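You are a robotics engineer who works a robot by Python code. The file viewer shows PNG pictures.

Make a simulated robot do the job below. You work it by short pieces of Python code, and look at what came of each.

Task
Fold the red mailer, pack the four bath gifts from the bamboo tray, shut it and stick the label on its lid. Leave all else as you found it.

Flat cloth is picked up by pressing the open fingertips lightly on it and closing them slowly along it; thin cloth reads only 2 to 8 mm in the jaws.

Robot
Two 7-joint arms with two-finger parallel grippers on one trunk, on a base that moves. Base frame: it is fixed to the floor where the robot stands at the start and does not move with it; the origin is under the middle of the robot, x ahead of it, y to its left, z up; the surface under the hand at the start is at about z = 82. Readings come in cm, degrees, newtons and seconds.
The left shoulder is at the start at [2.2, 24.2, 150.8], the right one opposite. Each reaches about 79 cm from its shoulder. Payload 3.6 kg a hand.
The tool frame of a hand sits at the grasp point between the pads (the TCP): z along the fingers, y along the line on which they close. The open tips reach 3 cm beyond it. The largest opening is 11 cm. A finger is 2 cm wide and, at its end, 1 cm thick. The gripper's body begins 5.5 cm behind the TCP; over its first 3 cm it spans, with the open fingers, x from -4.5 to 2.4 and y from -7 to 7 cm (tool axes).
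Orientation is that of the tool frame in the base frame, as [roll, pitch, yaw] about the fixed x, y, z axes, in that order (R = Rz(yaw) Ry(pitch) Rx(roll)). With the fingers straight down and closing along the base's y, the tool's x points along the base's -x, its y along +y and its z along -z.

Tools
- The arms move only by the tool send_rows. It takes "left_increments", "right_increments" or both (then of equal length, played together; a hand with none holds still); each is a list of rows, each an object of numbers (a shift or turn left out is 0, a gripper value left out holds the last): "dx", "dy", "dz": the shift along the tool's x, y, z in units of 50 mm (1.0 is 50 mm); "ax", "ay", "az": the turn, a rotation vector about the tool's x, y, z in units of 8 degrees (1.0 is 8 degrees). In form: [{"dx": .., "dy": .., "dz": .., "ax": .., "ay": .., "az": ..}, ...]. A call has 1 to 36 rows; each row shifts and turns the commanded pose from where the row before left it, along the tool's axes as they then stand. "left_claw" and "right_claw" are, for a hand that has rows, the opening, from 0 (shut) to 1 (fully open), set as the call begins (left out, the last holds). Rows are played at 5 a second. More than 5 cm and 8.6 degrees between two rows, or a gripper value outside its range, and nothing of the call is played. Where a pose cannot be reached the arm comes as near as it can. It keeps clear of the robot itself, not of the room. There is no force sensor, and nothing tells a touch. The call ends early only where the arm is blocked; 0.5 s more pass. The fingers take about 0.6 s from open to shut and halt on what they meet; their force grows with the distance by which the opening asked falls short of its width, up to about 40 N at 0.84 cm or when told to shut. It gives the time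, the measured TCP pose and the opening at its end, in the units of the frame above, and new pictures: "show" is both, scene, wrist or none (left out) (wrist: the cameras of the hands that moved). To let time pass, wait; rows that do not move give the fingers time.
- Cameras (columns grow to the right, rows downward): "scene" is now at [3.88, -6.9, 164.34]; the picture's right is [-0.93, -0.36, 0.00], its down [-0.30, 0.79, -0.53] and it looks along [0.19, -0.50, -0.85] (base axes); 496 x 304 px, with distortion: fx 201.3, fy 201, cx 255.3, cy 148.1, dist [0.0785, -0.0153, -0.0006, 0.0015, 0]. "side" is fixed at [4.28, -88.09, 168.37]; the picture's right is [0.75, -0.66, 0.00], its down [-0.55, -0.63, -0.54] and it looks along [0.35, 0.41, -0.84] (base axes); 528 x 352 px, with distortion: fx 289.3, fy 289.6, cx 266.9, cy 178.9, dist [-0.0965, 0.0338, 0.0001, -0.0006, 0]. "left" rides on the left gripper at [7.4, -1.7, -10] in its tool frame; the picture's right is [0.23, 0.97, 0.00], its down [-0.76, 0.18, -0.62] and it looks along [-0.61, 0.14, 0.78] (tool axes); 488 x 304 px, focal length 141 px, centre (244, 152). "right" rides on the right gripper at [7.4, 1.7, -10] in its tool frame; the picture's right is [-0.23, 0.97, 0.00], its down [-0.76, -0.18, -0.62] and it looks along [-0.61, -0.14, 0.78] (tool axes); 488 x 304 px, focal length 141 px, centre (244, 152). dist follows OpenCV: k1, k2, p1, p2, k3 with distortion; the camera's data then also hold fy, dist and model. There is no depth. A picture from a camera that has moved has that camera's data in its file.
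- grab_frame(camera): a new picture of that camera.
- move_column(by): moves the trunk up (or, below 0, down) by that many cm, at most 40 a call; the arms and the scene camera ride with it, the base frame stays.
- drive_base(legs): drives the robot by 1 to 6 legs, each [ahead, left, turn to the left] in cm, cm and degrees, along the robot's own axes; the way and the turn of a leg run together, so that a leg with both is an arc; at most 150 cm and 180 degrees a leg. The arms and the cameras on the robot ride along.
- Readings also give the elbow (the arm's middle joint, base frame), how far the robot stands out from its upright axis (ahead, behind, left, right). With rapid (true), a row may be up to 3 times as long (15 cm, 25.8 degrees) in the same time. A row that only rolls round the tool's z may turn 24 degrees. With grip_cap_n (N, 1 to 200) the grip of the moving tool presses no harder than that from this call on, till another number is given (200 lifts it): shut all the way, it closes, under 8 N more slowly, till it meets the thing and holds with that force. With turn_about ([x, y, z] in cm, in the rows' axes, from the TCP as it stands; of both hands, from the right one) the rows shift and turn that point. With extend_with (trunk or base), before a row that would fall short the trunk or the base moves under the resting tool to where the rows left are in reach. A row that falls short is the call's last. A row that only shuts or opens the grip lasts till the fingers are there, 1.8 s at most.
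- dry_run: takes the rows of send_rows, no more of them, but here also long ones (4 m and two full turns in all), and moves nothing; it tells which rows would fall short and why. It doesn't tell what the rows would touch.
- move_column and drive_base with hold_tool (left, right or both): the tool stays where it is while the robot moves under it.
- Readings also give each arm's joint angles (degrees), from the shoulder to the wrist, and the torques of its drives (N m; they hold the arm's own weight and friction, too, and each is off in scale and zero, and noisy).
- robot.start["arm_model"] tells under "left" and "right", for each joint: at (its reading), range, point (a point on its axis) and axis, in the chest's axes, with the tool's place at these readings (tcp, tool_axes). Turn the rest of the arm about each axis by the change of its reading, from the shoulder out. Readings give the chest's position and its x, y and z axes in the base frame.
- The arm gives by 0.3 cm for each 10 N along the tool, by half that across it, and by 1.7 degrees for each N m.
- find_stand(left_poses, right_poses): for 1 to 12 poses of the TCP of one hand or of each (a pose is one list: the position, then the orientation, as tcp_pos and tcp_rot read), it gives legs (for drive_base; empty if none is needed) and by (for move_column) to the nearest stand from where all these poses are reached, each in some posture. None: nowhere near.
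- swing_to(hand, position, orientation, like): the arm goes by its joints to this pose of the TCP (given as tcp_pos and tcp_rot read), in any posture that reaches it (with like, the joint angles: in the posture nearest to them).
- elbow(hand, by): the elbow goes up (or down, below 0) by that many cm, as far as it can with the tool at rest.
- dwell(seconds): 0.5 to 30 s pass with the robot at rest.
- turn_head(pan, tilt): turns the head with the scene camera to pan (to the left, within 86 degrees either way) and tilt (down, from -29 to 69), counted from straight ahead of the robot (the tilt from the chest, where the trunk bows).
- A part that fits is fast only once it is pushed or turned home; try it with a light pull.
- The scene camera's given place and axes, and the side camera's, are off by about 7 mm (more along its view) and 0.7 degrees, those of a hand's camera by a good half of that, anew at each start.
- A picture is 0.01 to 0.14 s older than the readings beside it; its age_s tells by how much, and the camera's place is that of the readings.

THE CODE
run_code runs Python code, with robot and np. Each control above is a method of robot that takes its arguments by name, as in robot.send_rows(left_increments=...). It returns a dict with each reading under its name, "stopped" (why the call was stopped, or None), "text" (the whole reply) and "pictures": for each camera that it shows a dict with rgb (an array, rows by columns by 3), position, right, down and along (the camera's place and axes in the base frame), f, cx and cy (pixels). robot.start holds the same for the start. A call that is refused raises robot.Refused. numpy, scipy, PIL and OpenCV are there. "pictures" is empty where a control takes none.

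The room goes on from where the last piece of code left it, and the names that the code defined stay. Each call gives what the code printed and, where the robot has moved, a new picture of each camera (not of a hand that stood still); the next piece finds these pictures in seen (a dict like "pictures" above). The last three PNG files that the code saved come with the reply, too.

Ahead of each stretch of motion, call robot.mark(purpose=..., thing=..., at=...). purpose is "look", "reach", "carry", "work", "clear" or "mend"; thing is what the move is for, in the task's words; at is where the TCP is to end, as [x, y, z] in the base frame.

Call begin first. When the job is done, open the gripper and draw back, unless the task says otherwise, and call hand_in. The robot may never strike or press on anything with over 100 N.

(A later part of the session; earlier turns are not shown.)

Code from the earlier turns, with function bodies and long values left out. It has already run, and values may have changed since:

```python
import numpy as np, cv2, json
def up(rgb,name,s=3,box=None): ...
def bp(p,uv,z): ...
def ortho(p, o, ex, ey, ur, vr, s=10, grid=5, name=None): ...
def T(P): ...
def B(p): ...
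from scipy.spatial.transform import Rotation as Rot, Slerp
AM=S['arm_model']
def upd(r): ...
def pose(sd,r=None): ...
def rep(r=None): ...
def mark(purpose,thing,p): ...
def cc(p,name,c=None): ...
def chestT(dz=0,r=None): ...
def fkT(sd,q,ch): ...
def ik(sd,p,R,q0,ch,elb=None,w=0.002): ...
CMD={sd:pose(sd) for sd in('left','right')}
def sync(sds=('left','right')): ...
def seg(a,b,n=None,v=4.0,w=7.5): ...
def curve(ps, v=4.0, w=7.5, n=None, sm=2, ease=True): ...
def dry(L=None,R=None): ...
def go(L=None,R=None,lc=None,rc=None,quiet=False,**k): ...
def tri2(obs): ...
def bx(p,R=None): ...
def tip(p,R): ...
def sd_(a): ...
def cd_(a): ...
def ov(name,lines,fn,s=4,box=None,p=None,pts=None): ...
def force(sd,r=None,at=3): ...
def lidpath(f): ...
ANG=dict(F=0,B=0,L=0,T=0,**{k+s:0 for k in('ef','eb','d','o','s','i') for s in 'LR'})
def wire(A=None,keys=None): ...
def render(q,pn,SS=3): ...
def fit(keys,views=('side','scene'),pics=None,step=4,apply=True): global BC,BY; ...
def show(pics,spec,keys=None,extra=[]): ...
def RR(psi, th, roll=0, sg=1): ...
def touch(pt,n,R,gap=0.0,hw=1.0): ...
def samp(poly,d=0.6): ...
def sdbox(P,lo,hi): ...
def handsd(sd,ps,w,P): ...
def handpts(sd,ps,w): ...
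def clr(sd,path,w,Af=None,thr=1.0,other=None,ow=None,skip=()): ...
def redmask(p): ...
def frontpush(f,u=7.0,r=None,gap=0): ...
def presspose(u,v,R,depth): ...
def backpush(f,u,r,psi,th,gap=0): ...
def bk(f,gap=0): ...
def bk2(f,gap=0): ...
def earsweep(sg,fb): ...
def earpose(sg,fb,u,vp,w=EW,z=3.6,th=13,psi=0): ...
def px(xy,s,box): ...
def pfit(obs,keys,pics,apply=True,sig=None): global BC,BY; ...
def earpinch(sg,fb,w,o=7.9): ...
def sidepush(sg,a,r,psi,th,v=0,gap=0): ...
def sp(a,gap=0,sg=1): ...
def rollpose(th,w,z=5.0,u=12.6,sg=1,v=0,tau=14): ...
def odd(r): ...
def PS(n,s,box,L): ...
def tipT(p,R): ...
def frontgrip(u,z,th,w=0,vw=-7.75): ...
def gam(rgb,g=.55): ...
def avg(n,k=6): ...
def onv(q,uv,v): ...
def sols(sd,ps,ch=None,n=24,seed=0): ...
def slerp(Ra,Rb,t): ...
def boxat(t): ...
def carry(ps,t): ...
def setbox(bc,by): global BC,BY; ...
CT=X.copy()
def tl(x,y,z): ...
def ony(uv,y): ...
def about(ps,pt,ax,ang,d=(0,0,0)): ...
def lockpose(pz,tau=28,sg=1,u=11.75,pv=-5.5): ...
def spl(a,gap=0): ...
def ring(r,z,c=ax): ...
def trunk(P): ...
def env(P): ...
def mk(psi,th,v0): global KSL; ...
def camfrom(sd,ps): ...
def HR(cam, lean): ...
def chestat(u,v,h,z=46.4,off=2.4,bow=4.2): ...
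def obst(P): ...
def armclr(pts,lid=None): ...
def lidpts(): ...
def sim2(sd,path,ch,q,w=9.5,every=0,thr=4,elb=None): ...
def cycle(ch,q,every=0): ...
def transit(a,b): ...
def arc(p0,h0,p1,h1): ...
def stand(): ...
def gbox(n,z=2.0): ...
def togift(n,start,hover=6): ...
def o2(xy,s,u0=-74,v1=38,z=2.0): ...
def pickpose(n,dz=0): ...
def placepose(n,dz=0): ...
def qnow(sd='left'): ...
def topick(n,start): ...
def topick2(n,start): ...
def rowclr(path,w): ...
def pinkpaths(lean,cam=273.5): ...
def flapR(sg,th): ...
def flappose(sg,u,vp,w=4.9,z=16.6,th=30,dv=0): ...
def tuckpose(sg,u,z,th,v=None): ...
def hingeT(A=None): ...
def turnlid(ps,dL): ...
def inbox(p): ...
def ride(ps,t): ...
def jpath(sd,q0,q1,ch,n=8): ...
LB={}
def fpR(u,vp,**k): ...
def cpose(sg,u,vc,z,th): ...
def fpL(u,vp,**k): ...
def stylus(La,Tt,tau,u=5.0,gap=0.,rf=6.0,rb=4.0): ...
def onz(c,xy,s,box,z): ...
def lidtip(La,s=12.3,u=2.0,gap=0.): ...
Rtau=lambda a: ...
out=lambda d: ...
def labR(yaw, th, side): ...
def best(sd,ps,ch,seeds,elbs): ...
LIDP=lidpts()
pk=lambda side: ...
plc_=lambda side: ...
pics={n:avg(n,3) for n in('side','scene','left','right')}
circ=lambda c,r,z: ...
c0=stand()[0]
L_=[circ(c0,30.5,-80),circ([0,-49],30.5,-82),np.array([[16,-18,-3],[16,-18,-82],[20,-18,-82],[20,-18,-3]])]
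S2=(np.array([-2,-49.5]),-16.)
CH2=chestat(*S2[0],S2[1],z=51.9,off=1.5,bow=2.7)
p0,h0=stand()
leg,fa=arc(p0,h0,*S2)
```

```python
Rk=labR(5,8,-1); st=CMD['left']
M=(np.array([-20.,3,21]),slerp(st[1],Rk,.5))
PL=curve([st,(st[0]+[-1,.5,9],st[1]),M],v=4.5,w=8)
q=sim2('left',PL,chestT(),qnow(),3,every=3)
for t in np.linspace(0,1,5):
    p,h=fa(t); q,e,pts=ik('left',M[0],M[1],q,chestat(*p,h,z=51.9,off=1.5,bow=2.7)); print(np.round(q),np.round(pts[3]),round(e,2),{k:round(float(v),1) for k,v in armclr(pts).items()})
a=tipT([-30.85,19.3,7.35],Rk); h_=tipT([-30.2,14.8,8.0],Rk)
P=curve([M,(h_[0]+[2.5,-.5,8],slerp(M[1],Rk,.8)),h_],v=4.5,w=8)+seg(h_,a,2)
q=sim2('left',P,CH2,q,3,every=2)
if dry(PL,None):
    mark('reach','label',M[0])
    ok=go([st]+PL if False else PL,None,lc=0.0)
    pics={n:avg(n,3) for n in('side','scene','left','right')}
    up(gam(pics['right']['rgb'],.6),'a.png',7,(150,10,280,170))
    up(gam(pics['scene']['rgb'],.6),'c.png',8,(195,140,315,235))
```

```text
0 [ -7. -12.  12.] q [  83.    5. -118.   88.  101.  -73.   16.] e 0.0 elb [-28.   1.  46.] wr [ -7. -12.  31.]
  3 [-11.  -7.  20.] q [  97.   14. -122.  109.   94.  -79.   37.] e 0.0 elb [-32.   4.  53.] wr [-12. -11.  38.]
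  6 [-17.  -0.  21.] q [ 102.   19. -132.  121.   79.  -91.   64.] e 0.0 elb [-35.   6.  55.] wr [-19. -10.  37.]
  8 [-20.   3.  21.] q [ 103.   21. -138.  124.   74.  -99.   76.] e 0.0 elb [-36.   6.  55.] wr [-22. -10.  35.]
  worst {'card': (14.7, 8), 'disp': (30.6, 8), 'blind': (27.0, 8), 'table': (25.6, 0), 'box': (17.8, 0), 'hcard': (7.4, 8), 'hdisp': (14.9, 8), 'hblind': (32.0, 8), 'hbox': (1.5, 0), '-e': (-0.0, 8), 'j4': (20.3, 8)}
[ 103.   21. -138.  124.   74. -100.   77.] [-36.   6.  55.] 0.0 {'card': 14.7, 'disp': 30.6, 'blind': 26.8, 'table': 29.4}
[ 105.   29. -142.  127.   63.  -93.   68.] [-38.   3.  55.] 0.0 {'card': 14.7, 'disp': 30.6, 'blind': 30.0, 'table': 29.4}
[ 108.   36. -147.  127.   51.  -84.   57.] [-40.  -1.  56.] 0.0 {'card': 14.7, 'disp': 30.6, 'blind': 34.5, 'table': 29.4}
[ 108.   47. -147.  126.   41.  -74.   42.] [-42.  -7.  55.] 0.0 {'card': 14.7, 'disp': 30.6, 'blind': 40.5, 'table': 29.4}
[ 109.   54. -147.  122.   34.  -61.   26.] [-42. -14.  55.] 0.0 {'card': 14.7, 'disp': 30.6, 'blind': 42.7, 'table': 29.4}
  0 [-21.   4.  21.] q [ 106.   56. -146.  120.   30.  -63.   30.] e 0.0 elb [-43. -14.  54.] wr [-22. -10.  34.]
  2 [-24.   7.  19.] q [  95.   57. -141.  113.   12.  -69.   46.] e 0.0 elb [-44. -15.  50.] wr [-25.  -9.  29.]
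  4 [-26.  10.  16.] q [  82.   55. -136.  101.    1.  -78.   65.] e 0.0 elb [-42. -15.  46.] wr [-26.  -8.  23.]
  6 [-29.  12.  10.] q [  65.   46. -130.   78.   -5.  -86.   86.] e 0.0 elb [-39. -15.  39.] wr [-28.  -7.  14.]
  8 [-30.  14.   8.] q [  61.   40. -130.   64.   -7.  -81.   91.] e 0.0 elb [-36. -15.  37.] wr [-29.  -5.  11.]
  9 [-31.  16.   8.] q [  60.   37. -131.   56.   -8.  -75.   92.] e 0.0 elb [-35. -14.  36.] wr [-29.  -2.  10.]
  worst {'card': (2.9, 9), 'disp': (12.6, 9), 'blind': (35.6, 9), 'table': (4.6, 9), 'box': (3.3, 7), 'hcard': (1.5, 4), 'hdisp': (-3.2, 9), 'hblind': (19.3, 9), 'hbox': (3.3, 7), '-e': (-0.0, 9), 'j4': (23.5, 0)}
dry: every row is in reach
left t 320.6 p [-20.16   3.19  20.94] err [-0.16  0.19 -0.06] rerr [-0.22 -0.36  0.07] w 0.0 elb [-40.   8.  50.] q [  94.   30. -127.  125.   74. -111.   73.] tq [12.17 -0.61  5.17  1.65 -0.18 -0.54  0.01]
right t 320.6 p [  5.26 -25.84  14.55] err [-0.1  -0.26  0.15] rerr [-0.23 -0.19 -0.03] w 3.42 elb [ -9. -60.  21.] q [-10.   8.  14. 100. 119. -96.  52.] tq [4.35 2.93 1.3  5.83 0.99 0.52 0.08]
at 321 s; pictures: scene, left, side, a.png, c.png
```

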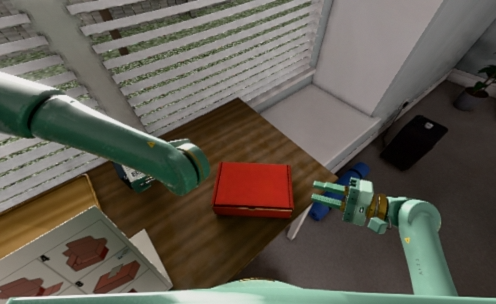

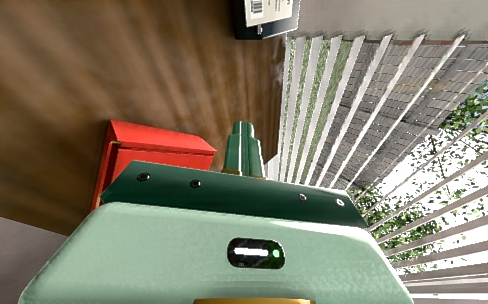

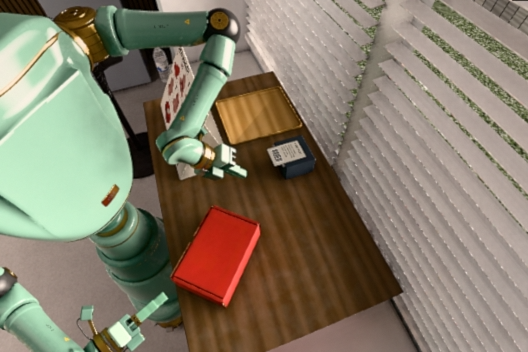

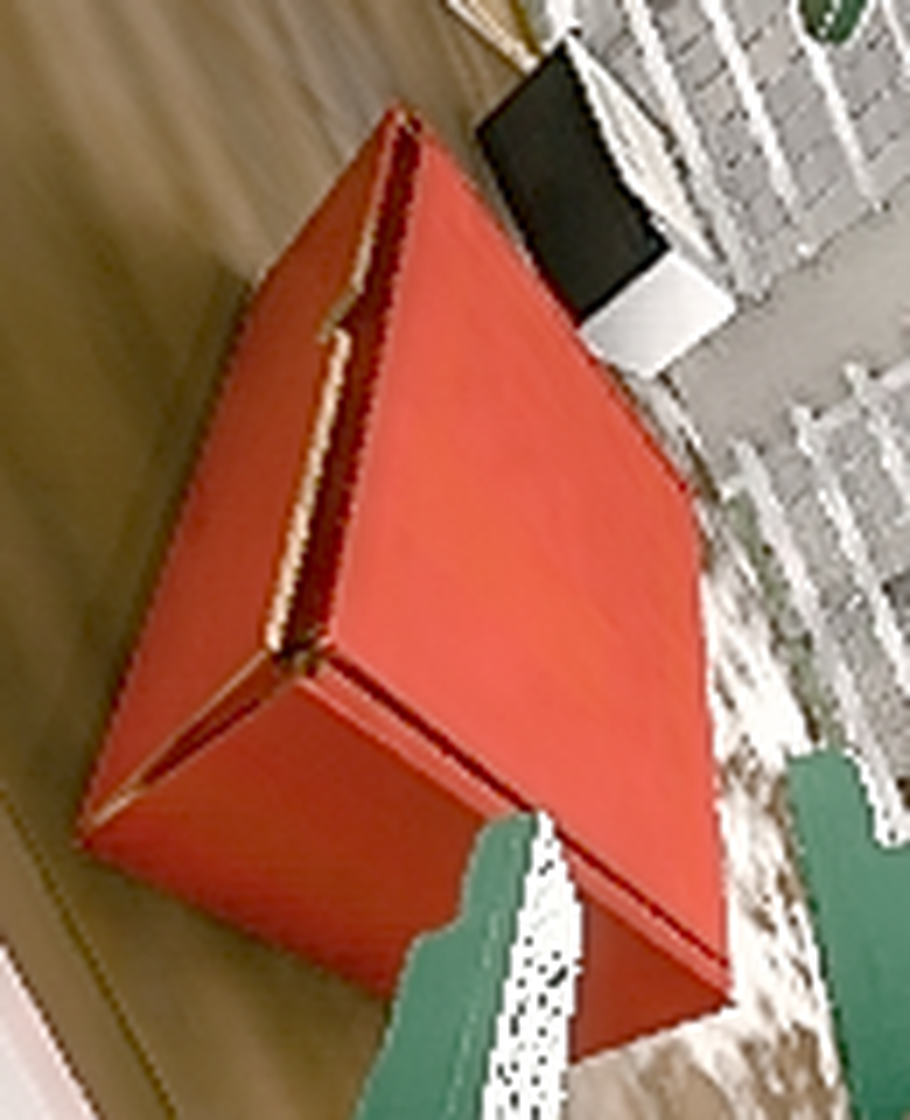

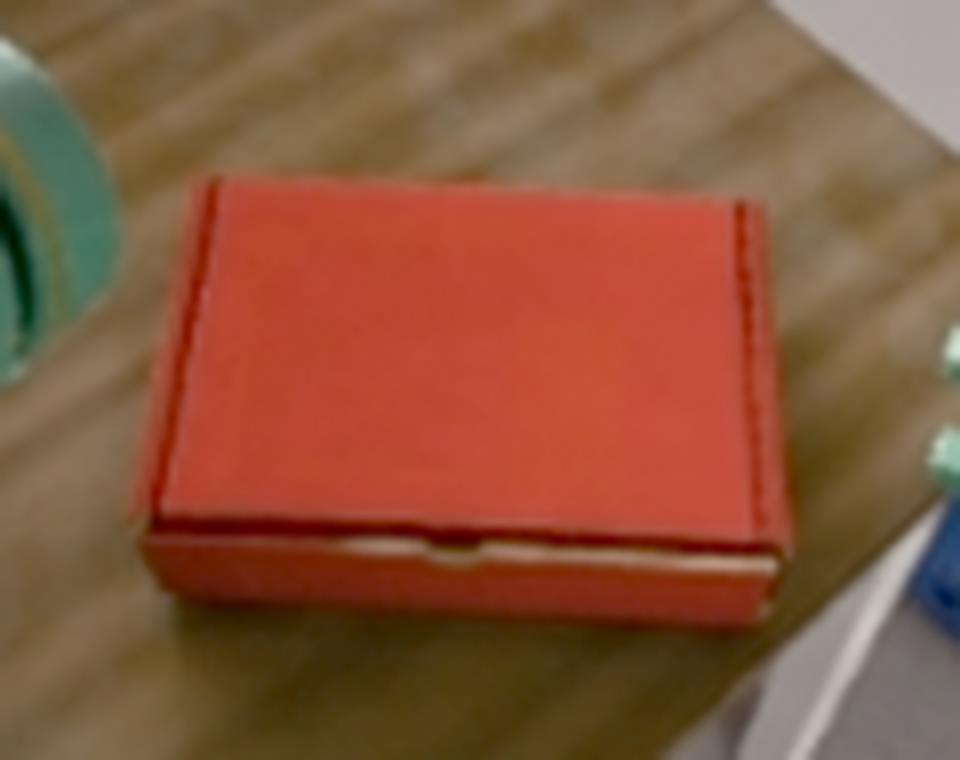

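```python
PIC_SHUT=pics
scc=cc(pics['scene'],'scene'); bo=(195,140)
C=np.array([T(x) for x in bp(scc,px([(220,178),(737,202),(752,540),(165,513)],8,bo),82+8.05)]); print(np.round(C,2)); print(np.round([inbox(c) for c in C],2))
mark('reach','label',M[0])
r=upd(robot.drive_base(legs=[leg],hold_tool='left')); print(r['stopped']); sync(); rep(); print(stand(),chestT())
```

```text
[[ -8.42   4.57   8.05]
 [  7.79 -10.54   8.05]
 [ -2.35 -21.28   8.05]
 [-18.36  -6.61   8.05]]
[[-10.92   7.91   7.82]
 [ 11.24   7.57   7.82]
 [ 10.91  -7.2    7.82]
 [-10.81  -7.05   7.82]]
None
t 327.2 stopped None robot [ -2.21 -49.4 ] -36.8 chest z 133.74
left [-20.65   3.13  20.96] z [ 0.09  0.66 -0.75] x [-0.94  0.31  0.16] w 0.0 elb [-44.3  -15.44  52.44] q [102.9, 58.8, -138.2, 121.7, 37.1, -63.8, 19.9]
right [ 24.86 -20.73  14.56] z [-0.78  0.6  -0.19] x [-0.62 -0.7   0.35] w 3.42 elb [ 25.89 -57.26  20.87] q [-9.5, 8.0, 13.8, 100.0, 118.7, -96.2, 51.8]
(array([ -2.21, -49.4 ]), -15.799999999999997) (array([ -1.9 , -47.96,  51.74]), array([[ 0.27, -0.96,  0.01],
       [ 0.96,  0.27,  0.04],
       [-0.05,  0.  ,  1.  ]]))
at 327 s; pictures: scene, right, left, side
```

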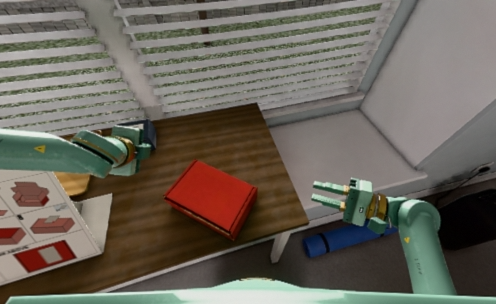

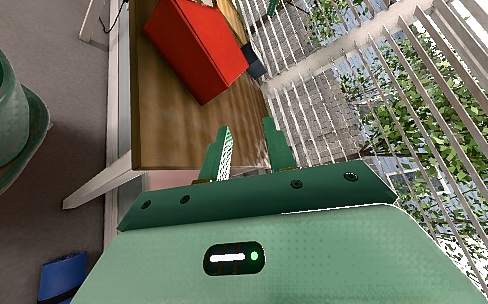

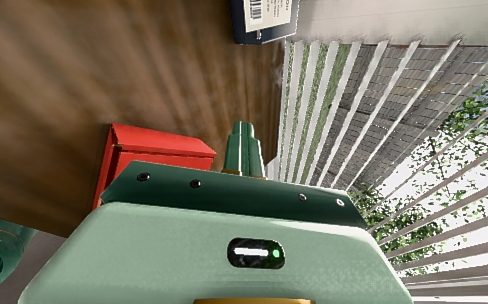

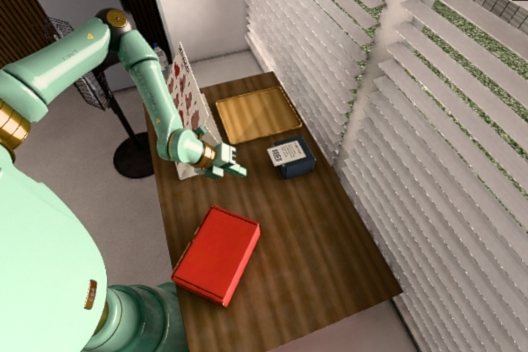

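```python
sc=avg('scene',12); scc=cc(sc,'scene')
a0=np.array([-14.6,0.]); b0=CT[1:]; e1=(b0-a0)/np.linalg.norm(b0-a0)
q=dict(scc); q['rgb']=gam(sc['rgb'],.7)
ortho(q,B([0,-14.6,0]),B([1,0,0])-B([0,0,0]),B([0,e1[0],e1[1]])-B([0,0,0]),(-66,-36),(-1,30),s=32,grid=0,name='a.png')
M=CMD['left']; Rk=labR(5,7,-1)
a=tipT([-30.85,19.3,7.35],Rk); h_=tipT([-30.2,15.0,7.9],Rk)
P=curve([M,(h_[0]+[4,.3,8.5],slerp(M[1],Rk,.7)),(h_[0]+[1,0,3],slerp(M[1],Rk,.97)),h_],v=4.2,w=8)
q=sim2('left',P+seg(h_,a,2),chestT(),qnow(),3,every=2); print([tuple(map(float,r)) for r in rowclr(P,3)])
dry(P+seg(h_,a,2),None)
```

```text
0 [-21.   4.  20.] q [ 100.   59. -137.  120.   32.  -64.   24.] e 0.0 elb [-45. -15.  52.] wr [-23.  -9.  34.]
  2 [-24.   8.  19.] q [  89.   58. -133.  110.   13.  -68.   41.] e 0.0 elb [-44. -15.  48.] wr [-25.  -8.  29.]
  4 [-26.  12.  16.] q [  77.   54. -128.   96.   -1.  -75.   61.] e 0.0 elb [-43. -15.  44.] wr [-26.  -6.  22.]
  6 [-29.  12.  10.] q [  60.   46. -123.   75.   -9.  -85.   84.] e 0.0 elb [-39. -16.  38.] wr [-28.  -7.  13.]
  8 [-30.  14.   8.] q [  58.   40. -124.   63.  -11.  -80.   88.] e 0.0 elb [-37. -15.  36.] wr [-29.  -5.  10.]
  9 [-31.  16.   8.] q [  58.   37. -125.   55.  -12.  -75.   89.] e 0.0 elb [-36. -15.  35.] wr [-29.  -2.  10.]
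  worst {'card': (2.6, 9), 'disp': (12.7, 9), 'blind': (35.7, 9), 'table': (4.3, 9), 'box': (3.1, 7), 'hcard': (2.6, 3), 'hdisp': (-3.2, 9), 'hblind': (19.3, 9), 'hbox': (3.1, 7), '-e': (-0.0, 9), 'j4': (24.1, 0)}
[(0.0, 5.9, 11.7), (1.0, 4.2, 10.9), (2.0, 3.0, 10.3), (3.0, 2.6, 9.9), (4.0, 2.7, 9.0), (5.0, 4.0, 6.3), (6.0, 4.2, 3.5), (7.0, 3.8, 3.1)]
dry: every row is in reach
at 327 s; pictures: scene, side, a.png
```

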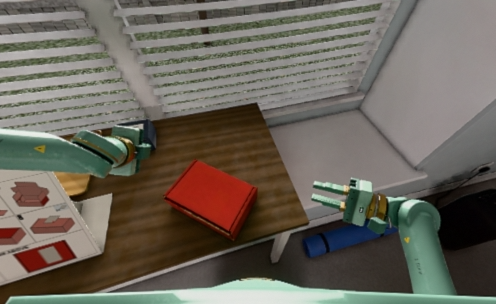

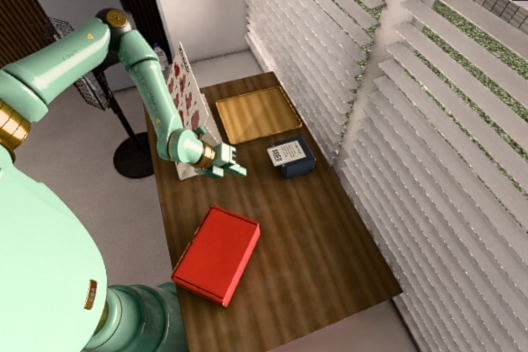

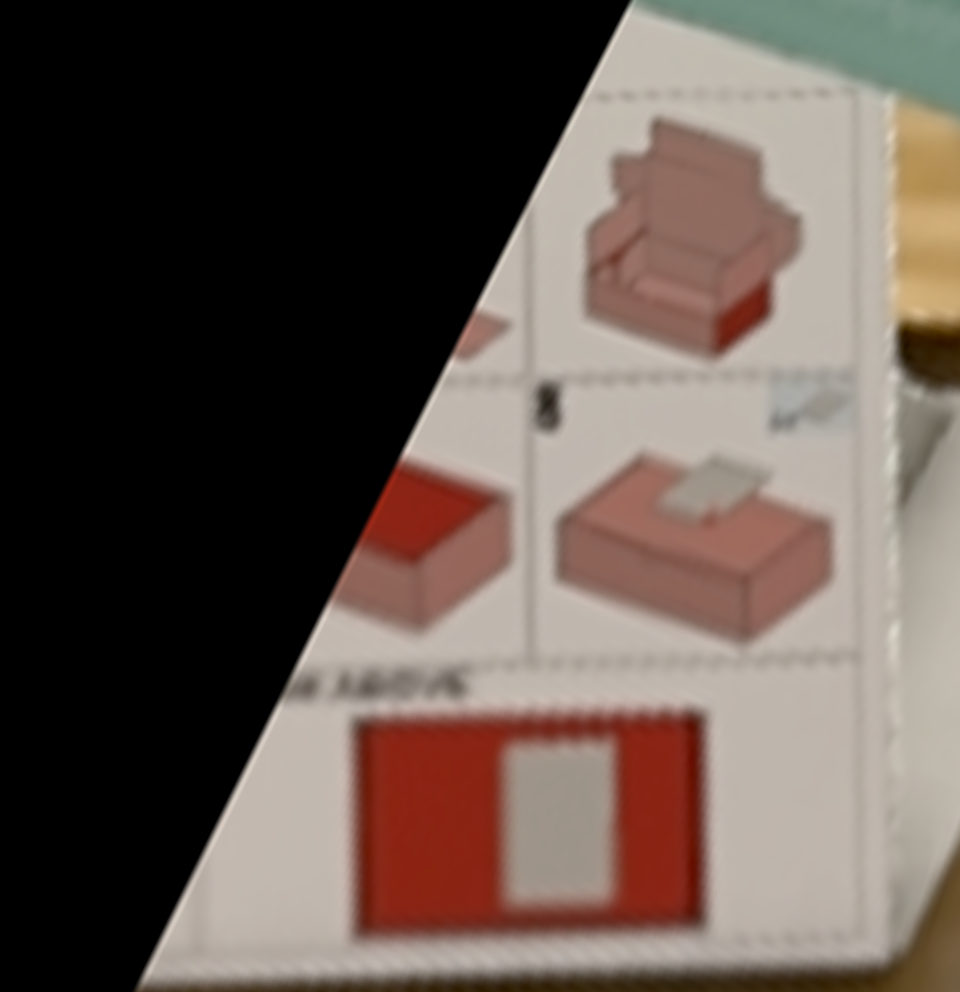

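```python
mark('reach','label',h_[0])
ok=go(P,None,lc=3.0/11); print(force('left'))
pics={n:avg(n,4) for n in('side','scene','left')}
LAB=np.array([LB['nearL'],LB['nearR'],LB['farR'],LB['farL'],LB['nearL']])
ov('left',[LAB],'a.png',4,(130,0,380,220),pics['left'])
up(gam(pics['left']['rgb'],.7),'b.png',7,(170,0,320,160))
print({k:round(float(v),1) for k,v in armclr(fkT('left',qnow(),chestT())[2],LIDP).items()})
```

```text
left t 329.1 p [-29.89  11.98   8.23] err [ 0.05 -0.05 -0.04] rerr [ 0.18  0.22 -0.1 ] w 3.01 elb [-40. -17.  35.] q [  52.   45. -113.   69.  -16.  -82.   83.] tq [10.81  4.54  3.96  0.04 -0.26 -0.72 -0.06]
right t 329.1 p [ 24.83 -20.72  14.56] err [-0.03  0.01  0.  ] rerr [-0.  -0.  -0.1] w 3.42 elb [ 25. -58.  21.] q [-10.   8.  14. 100. 119. -96.  52.] tq [ 4.83  2.57  1.37  5.41  1.03  0.37 -0.03]
[ 0.34  1.3  -1.71]
{'card': 3.0, 'disp': 17.0, 'blind': 40.0, 'table': 4.7, 'box': 3.3}
at 329 s; pictures: scene, left, side, a.png, b.png
```

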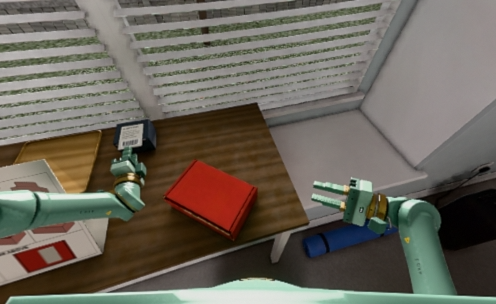

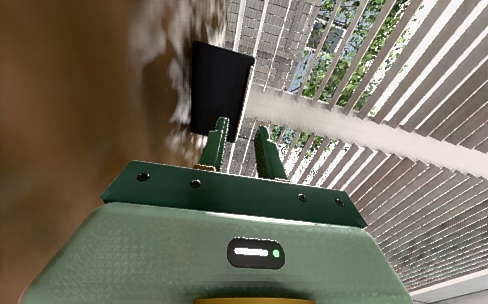

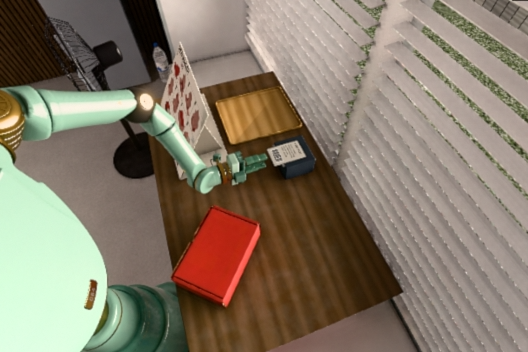

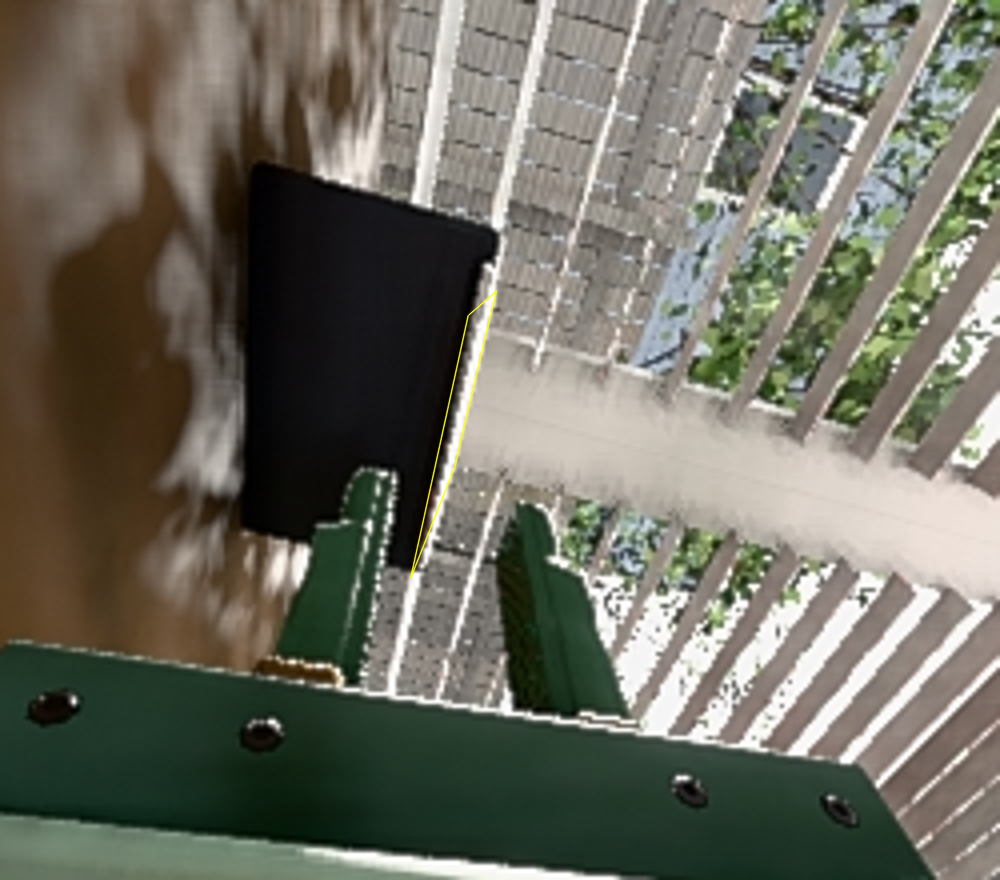

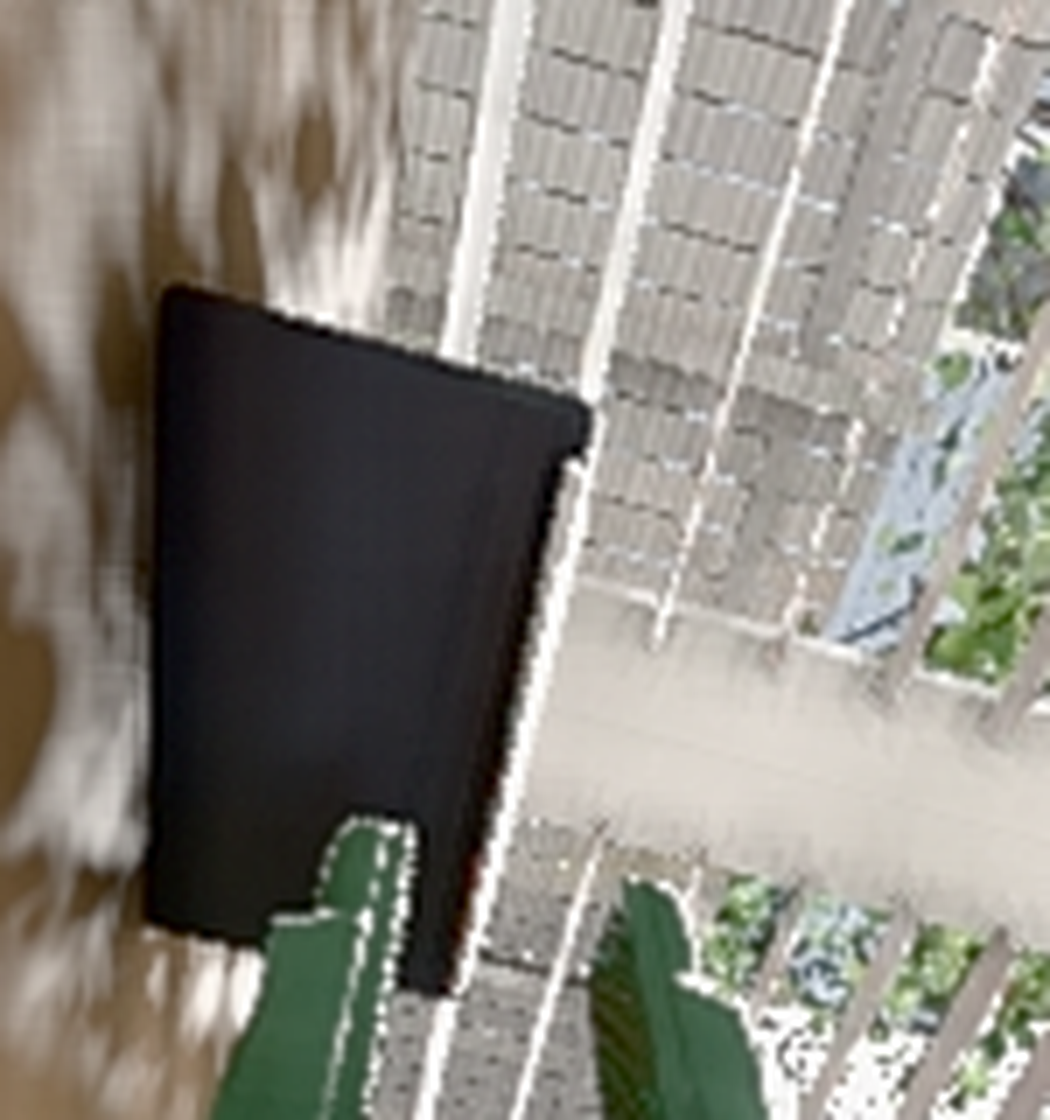

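```python
Rk=labR(5,4,-1); a=tipT([-30.85,19.2,7.45],Rk)
P=curve([CMD['left'],tipT([-30.6,16.6,7.55],Rk),a],n=3,ease=False)
print(obst(handpts('left',a,3))['table'].min())
mark('reach','label',a[0])
ok=go(P,None,quiet=True); f0=force('left'); print(f0,pose('left')[0]-a[0])
pre_=avg('left',3); up(gam(pre_['rgb'],.7),'a.png',7,(170,20,320,180))
if ok and np.linalg.norm(pose('left')[0]-a[0])<.35:
    go([a],None,lc=0); print(force('left'))
    pics={n:avg(n,4) for n in('side','scene','left')}
    up(gam(pics['left']['rgb'],.7),'b.png',7,(170,20,320,180)); up(gam(pics['side']['rgb'],.7),'c.png',10,(235,126,324,196))
```

```text
1.4790072951102249
[ 0.64  3.44 -2.77] [ 0.02  0.07 -0.13]
left t 330.7 p [-30.69  16.43   7.78] err [-0.1   0.22  0.12] rerr [0.38 0.23 0.2 ] w 0.0 elb [-36. -17.  33.] q [  51.   38. -113.   52.  -20.  -75.   87.] tq [ 8.61  3.41  2.69  0.57 -0.03  0.2   0.15]
right t 330.7 p [ 24.86 -20.72  14.55] err [-0.    0.01 -0.01] rerr [0. 0. 0.] w 3.42 elb [ 25. -58.  21.] q [-10.   8.  14. 100. 119. -96.  52.] tq [4.85 2.64 1.59 5.73 0.99 0.43 0.01]
[-0.75  3.68  2.59]
at 331 s; pictures: scene, left, side, a.png, b.png, c.png
```

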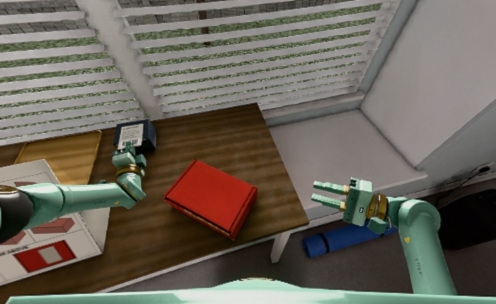

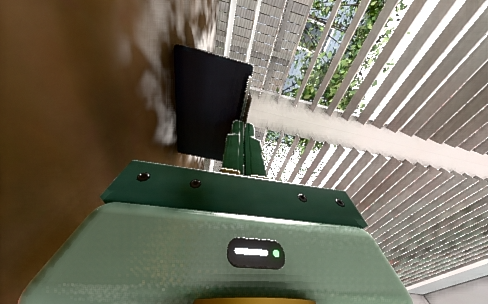

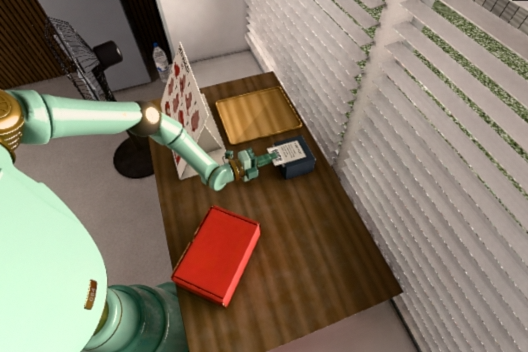

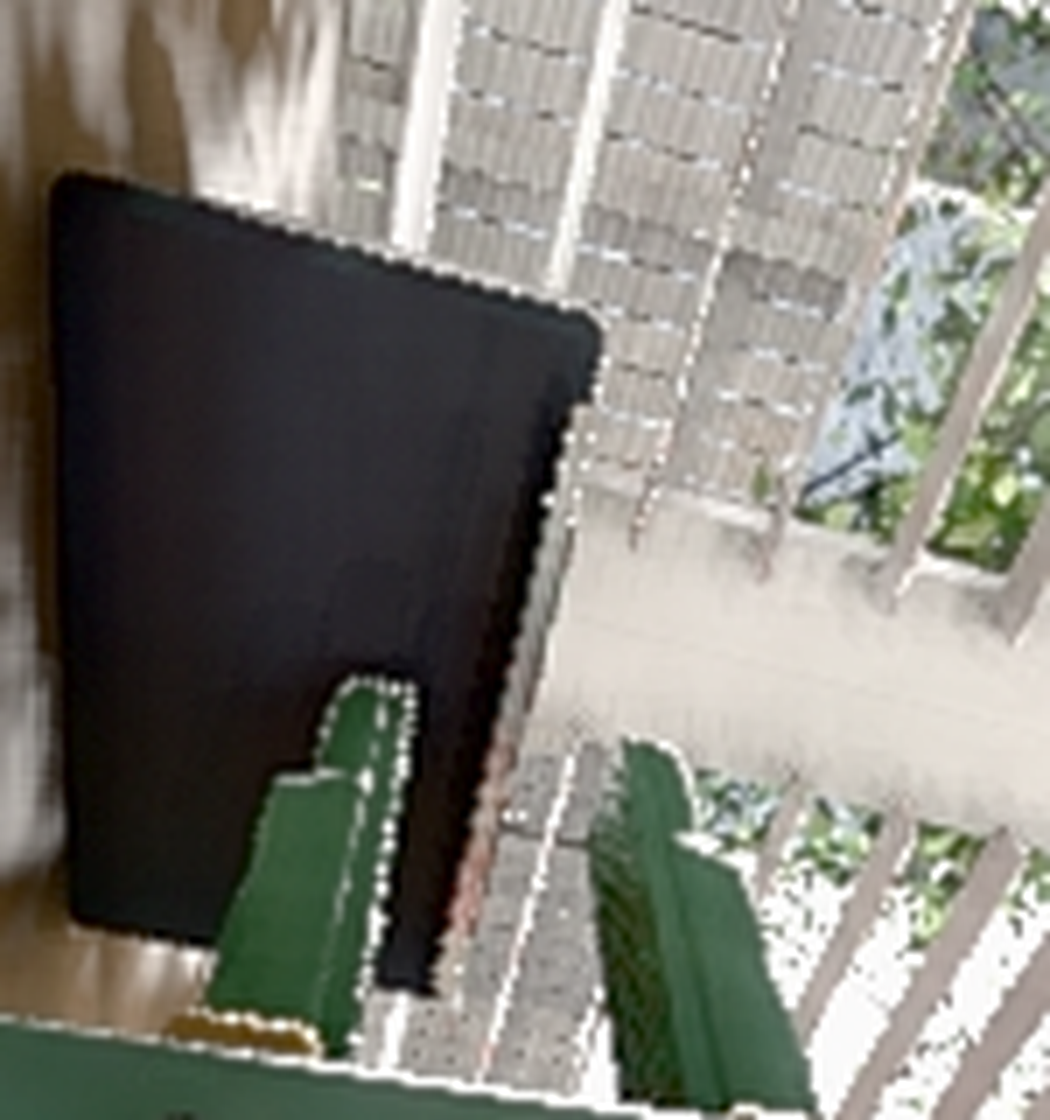

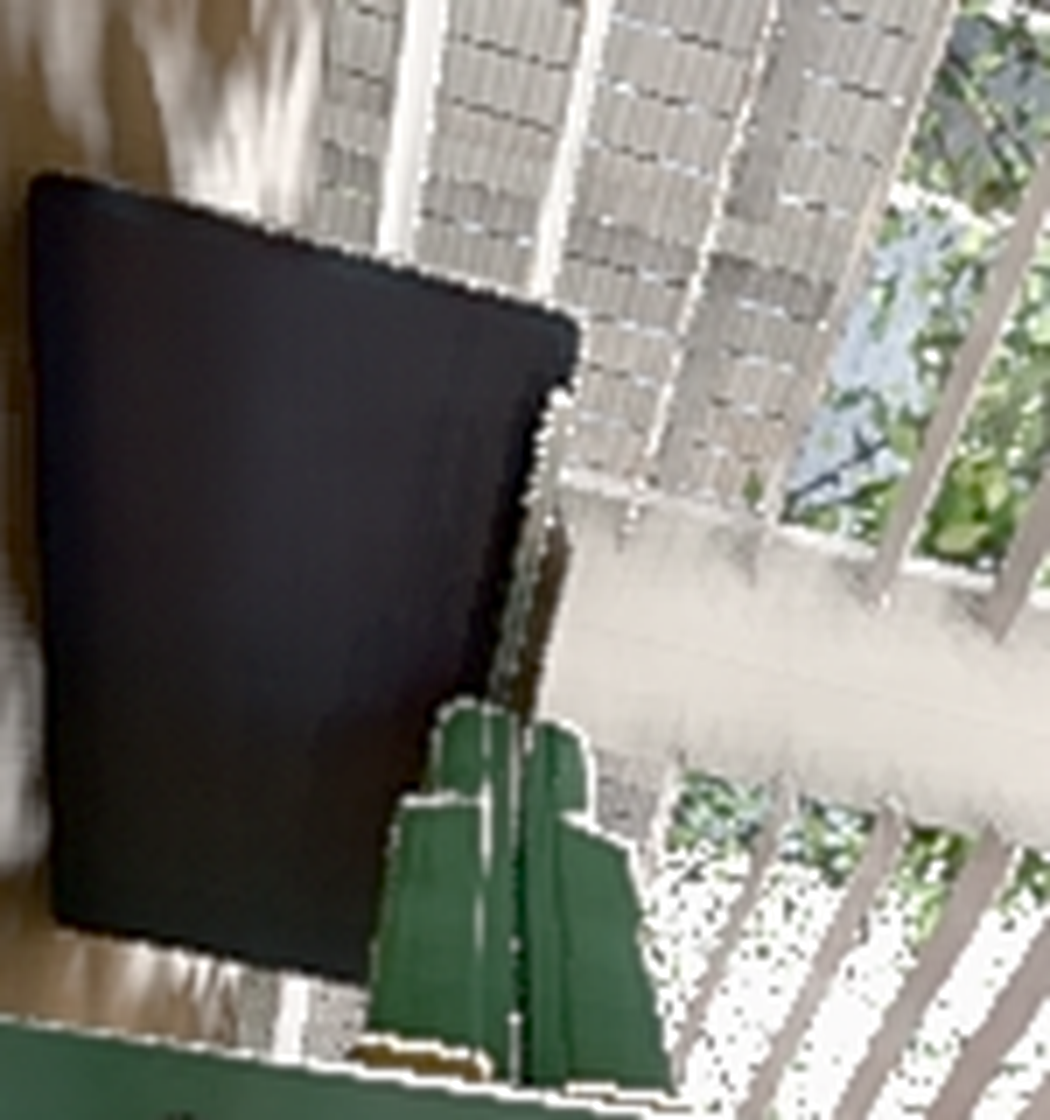

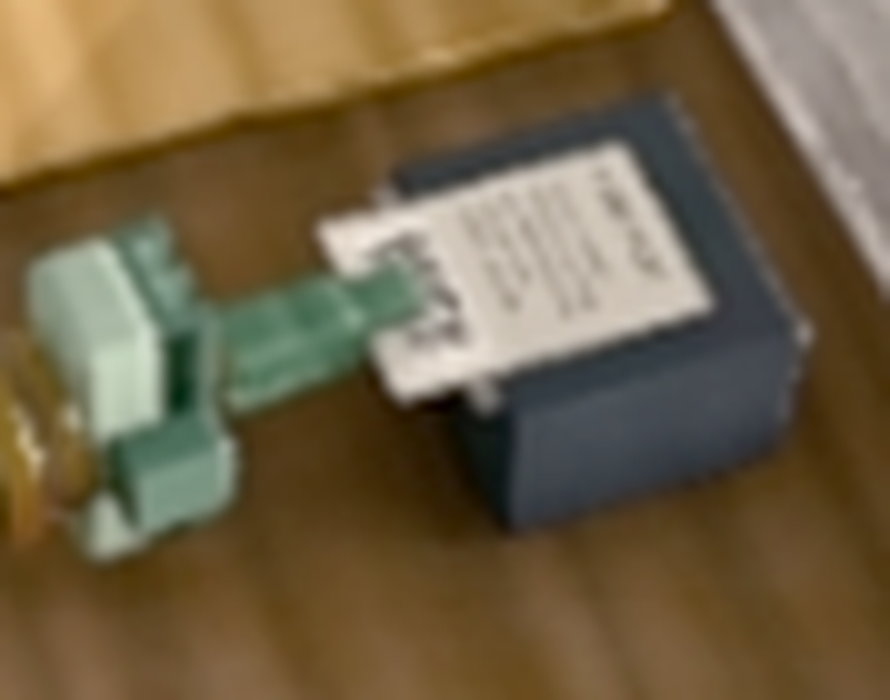

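```python
g=CMD['left']; P=[(g[0]+np.array(d),g[1]) for d in([0,-.1,.6],[0.05,-.5,1.5],[.2,-1.2,2.8],[.4,-1.8,4])]
mark('carry','label',P[-1][0])
ok=go(P,None); print(force('left'))
pics={n:avg(n,5) for n in('side','scene','left')}
up(gam(pics['left']['rgb'],.7),'a.png',5,(130,0,330,180)); up(gam(pics['side']['rgb'],.7),'b.png',10,(235,120,324,196)); up(gam(pics['scene']['rgb'],.7),'c.png',12,(100,105,170,180))
```

```text
left t 332.0 p [-30.06  14.6   11.62] err [ 0.13  0.18 -0.04] rerr [-0.1  -0.01  0.1 ] w 0.01 elb [-40. -16.  37.] q [  56.   47. -113.   71.  -16.  -81.   81.] tq [10.74  4.35  4.41  0.04 -0.44 -0.76  0.03]
right t 332.0 p [ 24.84 -20.7   14.55] err [-0.02  0.02 -0.01] rerr [0. 0. 0.] w 3.42 elb [ 26. -57.  21.] q [ -9.   8.  14. 100. 119. -96.  52.] tq [4.05 2.32 1.31 6.08 0.92 0.45 0.04]
[ 0.17  2.53 -2.13]
at 332 s; pictures: scene, left, side, a.png, b.png, c.png
```

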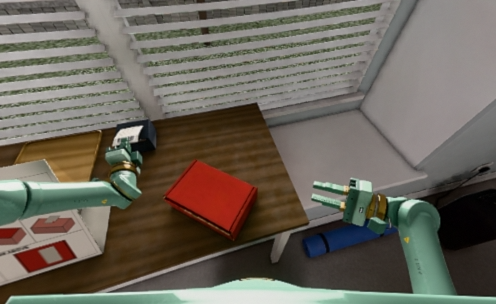

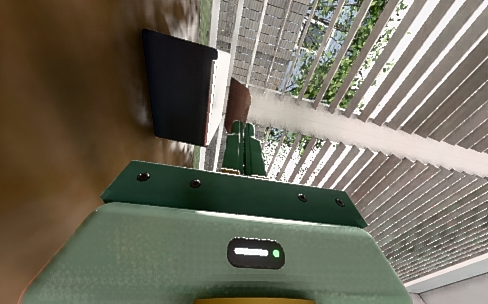

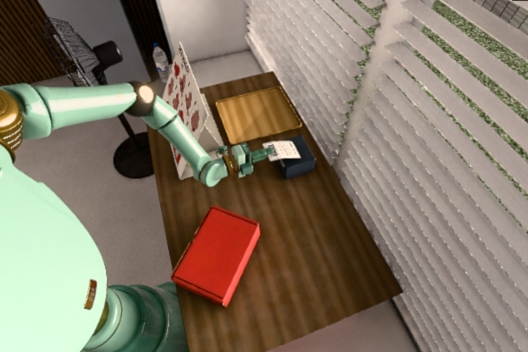

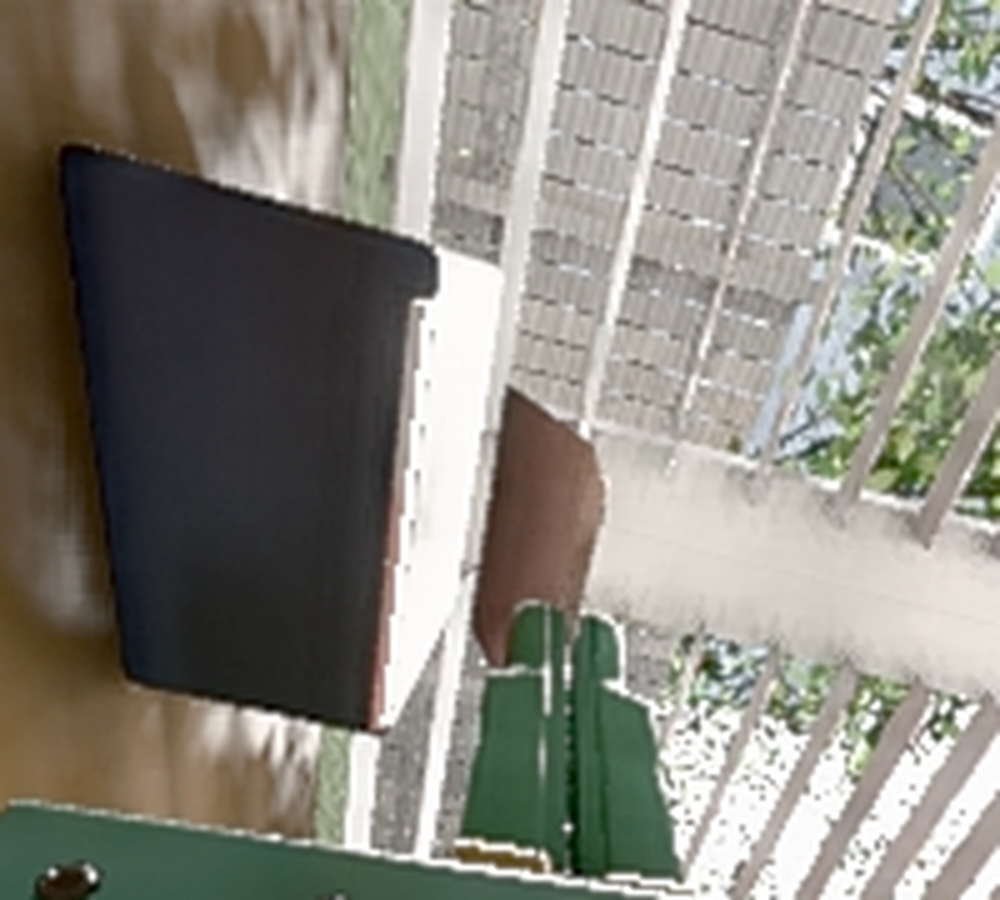

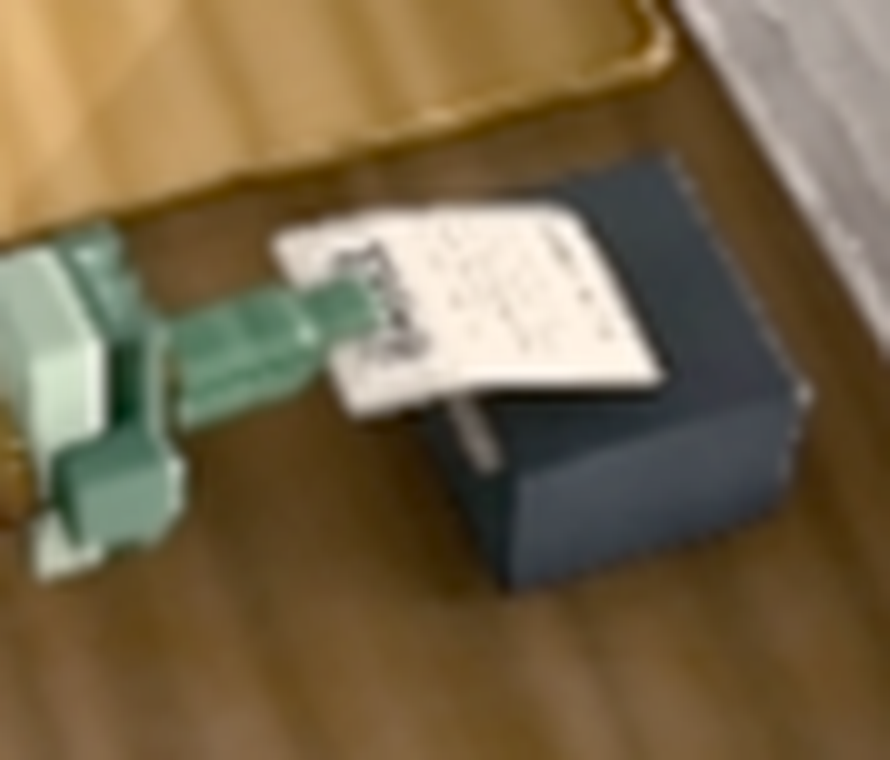

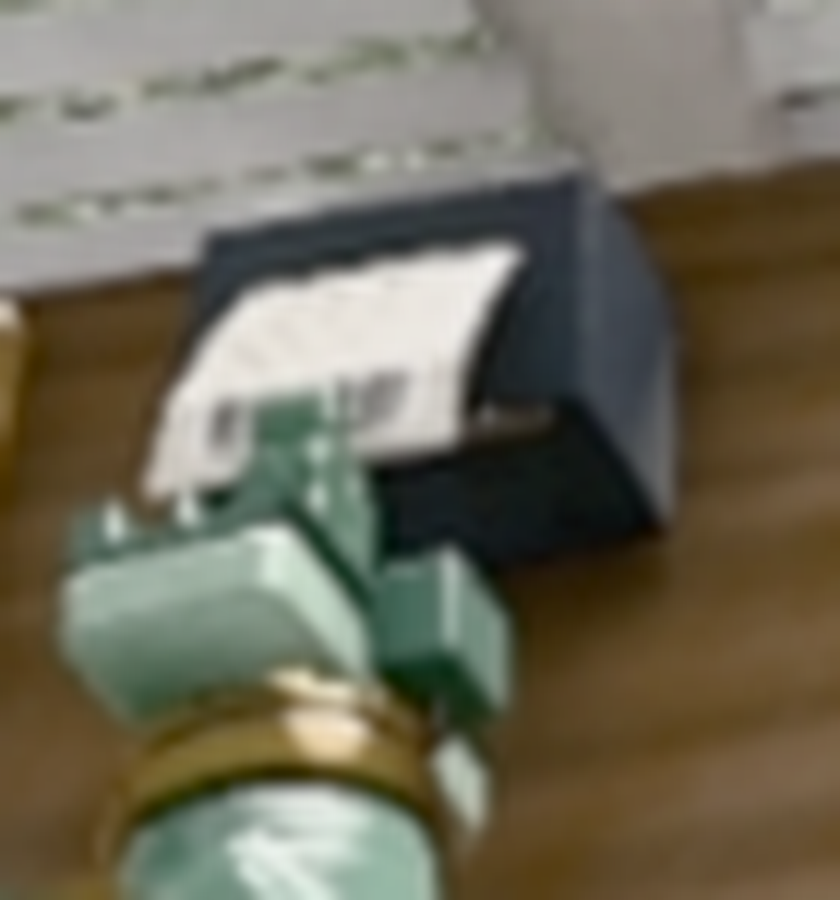

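```python
bA=(100,105); bB=(235,120); hp=pose('left'); tipP=hp[0]+3*hp[1][:,2]; print('tip',tipP)
for k,(a_,b_) in {'farL':((250,290),(572,205)),'farR':((522,248),(662,380)),'nearR':((458,440),(353,417)),'nearL':((145,497),(272,242)),'dFL':((207,237),(668,152)),'dFR':((585,175),(808,395)),'dNRb':((668,528),(510,592))}.items():
    X,e=tri2([('scene',pics['scene'],px(a_,12,bA)),('side',pics['side'],px(b_,10,bB))]); print(k,np.round(X,2),np.round(np.abs(e).max(),1),'rel',np.round(X-tipP,2),'tool',np.round((X-tipP)@hp[1],2))
X,e=tri2([('left',pics['left'],px((508,385),5,(130,0))),('side',pics['side'],px((572,205),10,bB))]); print('farL by hand cam',np.round(X,2),e.round(1))
```

```text
tip [-30.32  17.58  11.41]
farL [-34.26  26.42   8.72] 0.4 rel [-3.93  8.84 -2.69] tool [ 3.13 -2.03  9.32]
farR [-26.41  26.41   8.47] 0.1 rel [ 3.91  8.83 -2.93] tool [-4.68 -2.32  8.64]
nearR [-26.27  15.21  11.71] 0.2 rel [ 4.05 -2.36  0.3 ] tool [-3.82  0.1  -2.73]
nearL [-34.13  15.25  11.65] 0.0 rel [-3.81 -2.33  0.25] tool [ 4.   0.1 -2. ]
dFL [-36.93  31.49   6.78] 0.2 rel [-6.61 13.91 -4.62] tool [ 5.34 -3.58 14.74]
dFR [-25.42  31.68   6.53] 0.1 rel [ 4.9  14.1  -4.87] tool [-6.14 -3.89 13.93]
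dNRb [-25.06  20.78   0.21] 0.2 rel [  5.26   3.2  -11.19] tool [ -5.52 -10.97   3.51]
Traceback (most recent call last):
  File "code196", line 5, in <module>
    X,e=tri2([('left',pics['left'],px((508,385),5,(130,0))),('side',pics['side'],px((572,205),10,bB))]); print('farL by hand cam',np.round(X,2),e.round(1))
                                                                                                                                                ^^^^^^^
AttributeError: 'list' object has no attribute 'round'. Did you mean: 'count'?
at 332 s; pictures: none, as the robot has not moved
```

```python
pics={n:avg(n,6) for n in('side','scene','right')}
ANG.update(L=91,T=88,F=85.5,B=89,dL=91,dR=91)
fit(['u','v','yaw'],views=('side','scene'),pics=pics,apply=False)
o=B(bx([0,0,7.8])); eu=B(bx([1,0,0]))-B(bx([0,0,0])); ev=B(bx([0,1,0]))-B(bx([0,0,0]))
for n,f in(('scene','a.png'),('side','b.png')):
    q=dict(cc(pics[n],n)); q['rgb']=gam(pics[n]['rgb'],.7); ortho(q,o,eu,ev,(-15,15),(-11,11),s=32,grid=1,name=f)
```

```text
fit {'u': (-5.29, 0.1), 'v': (-8.23, 0.1), 'yaw': (-42.04, 0.3)}
at 332 s; pictures: a.png, b.png
```

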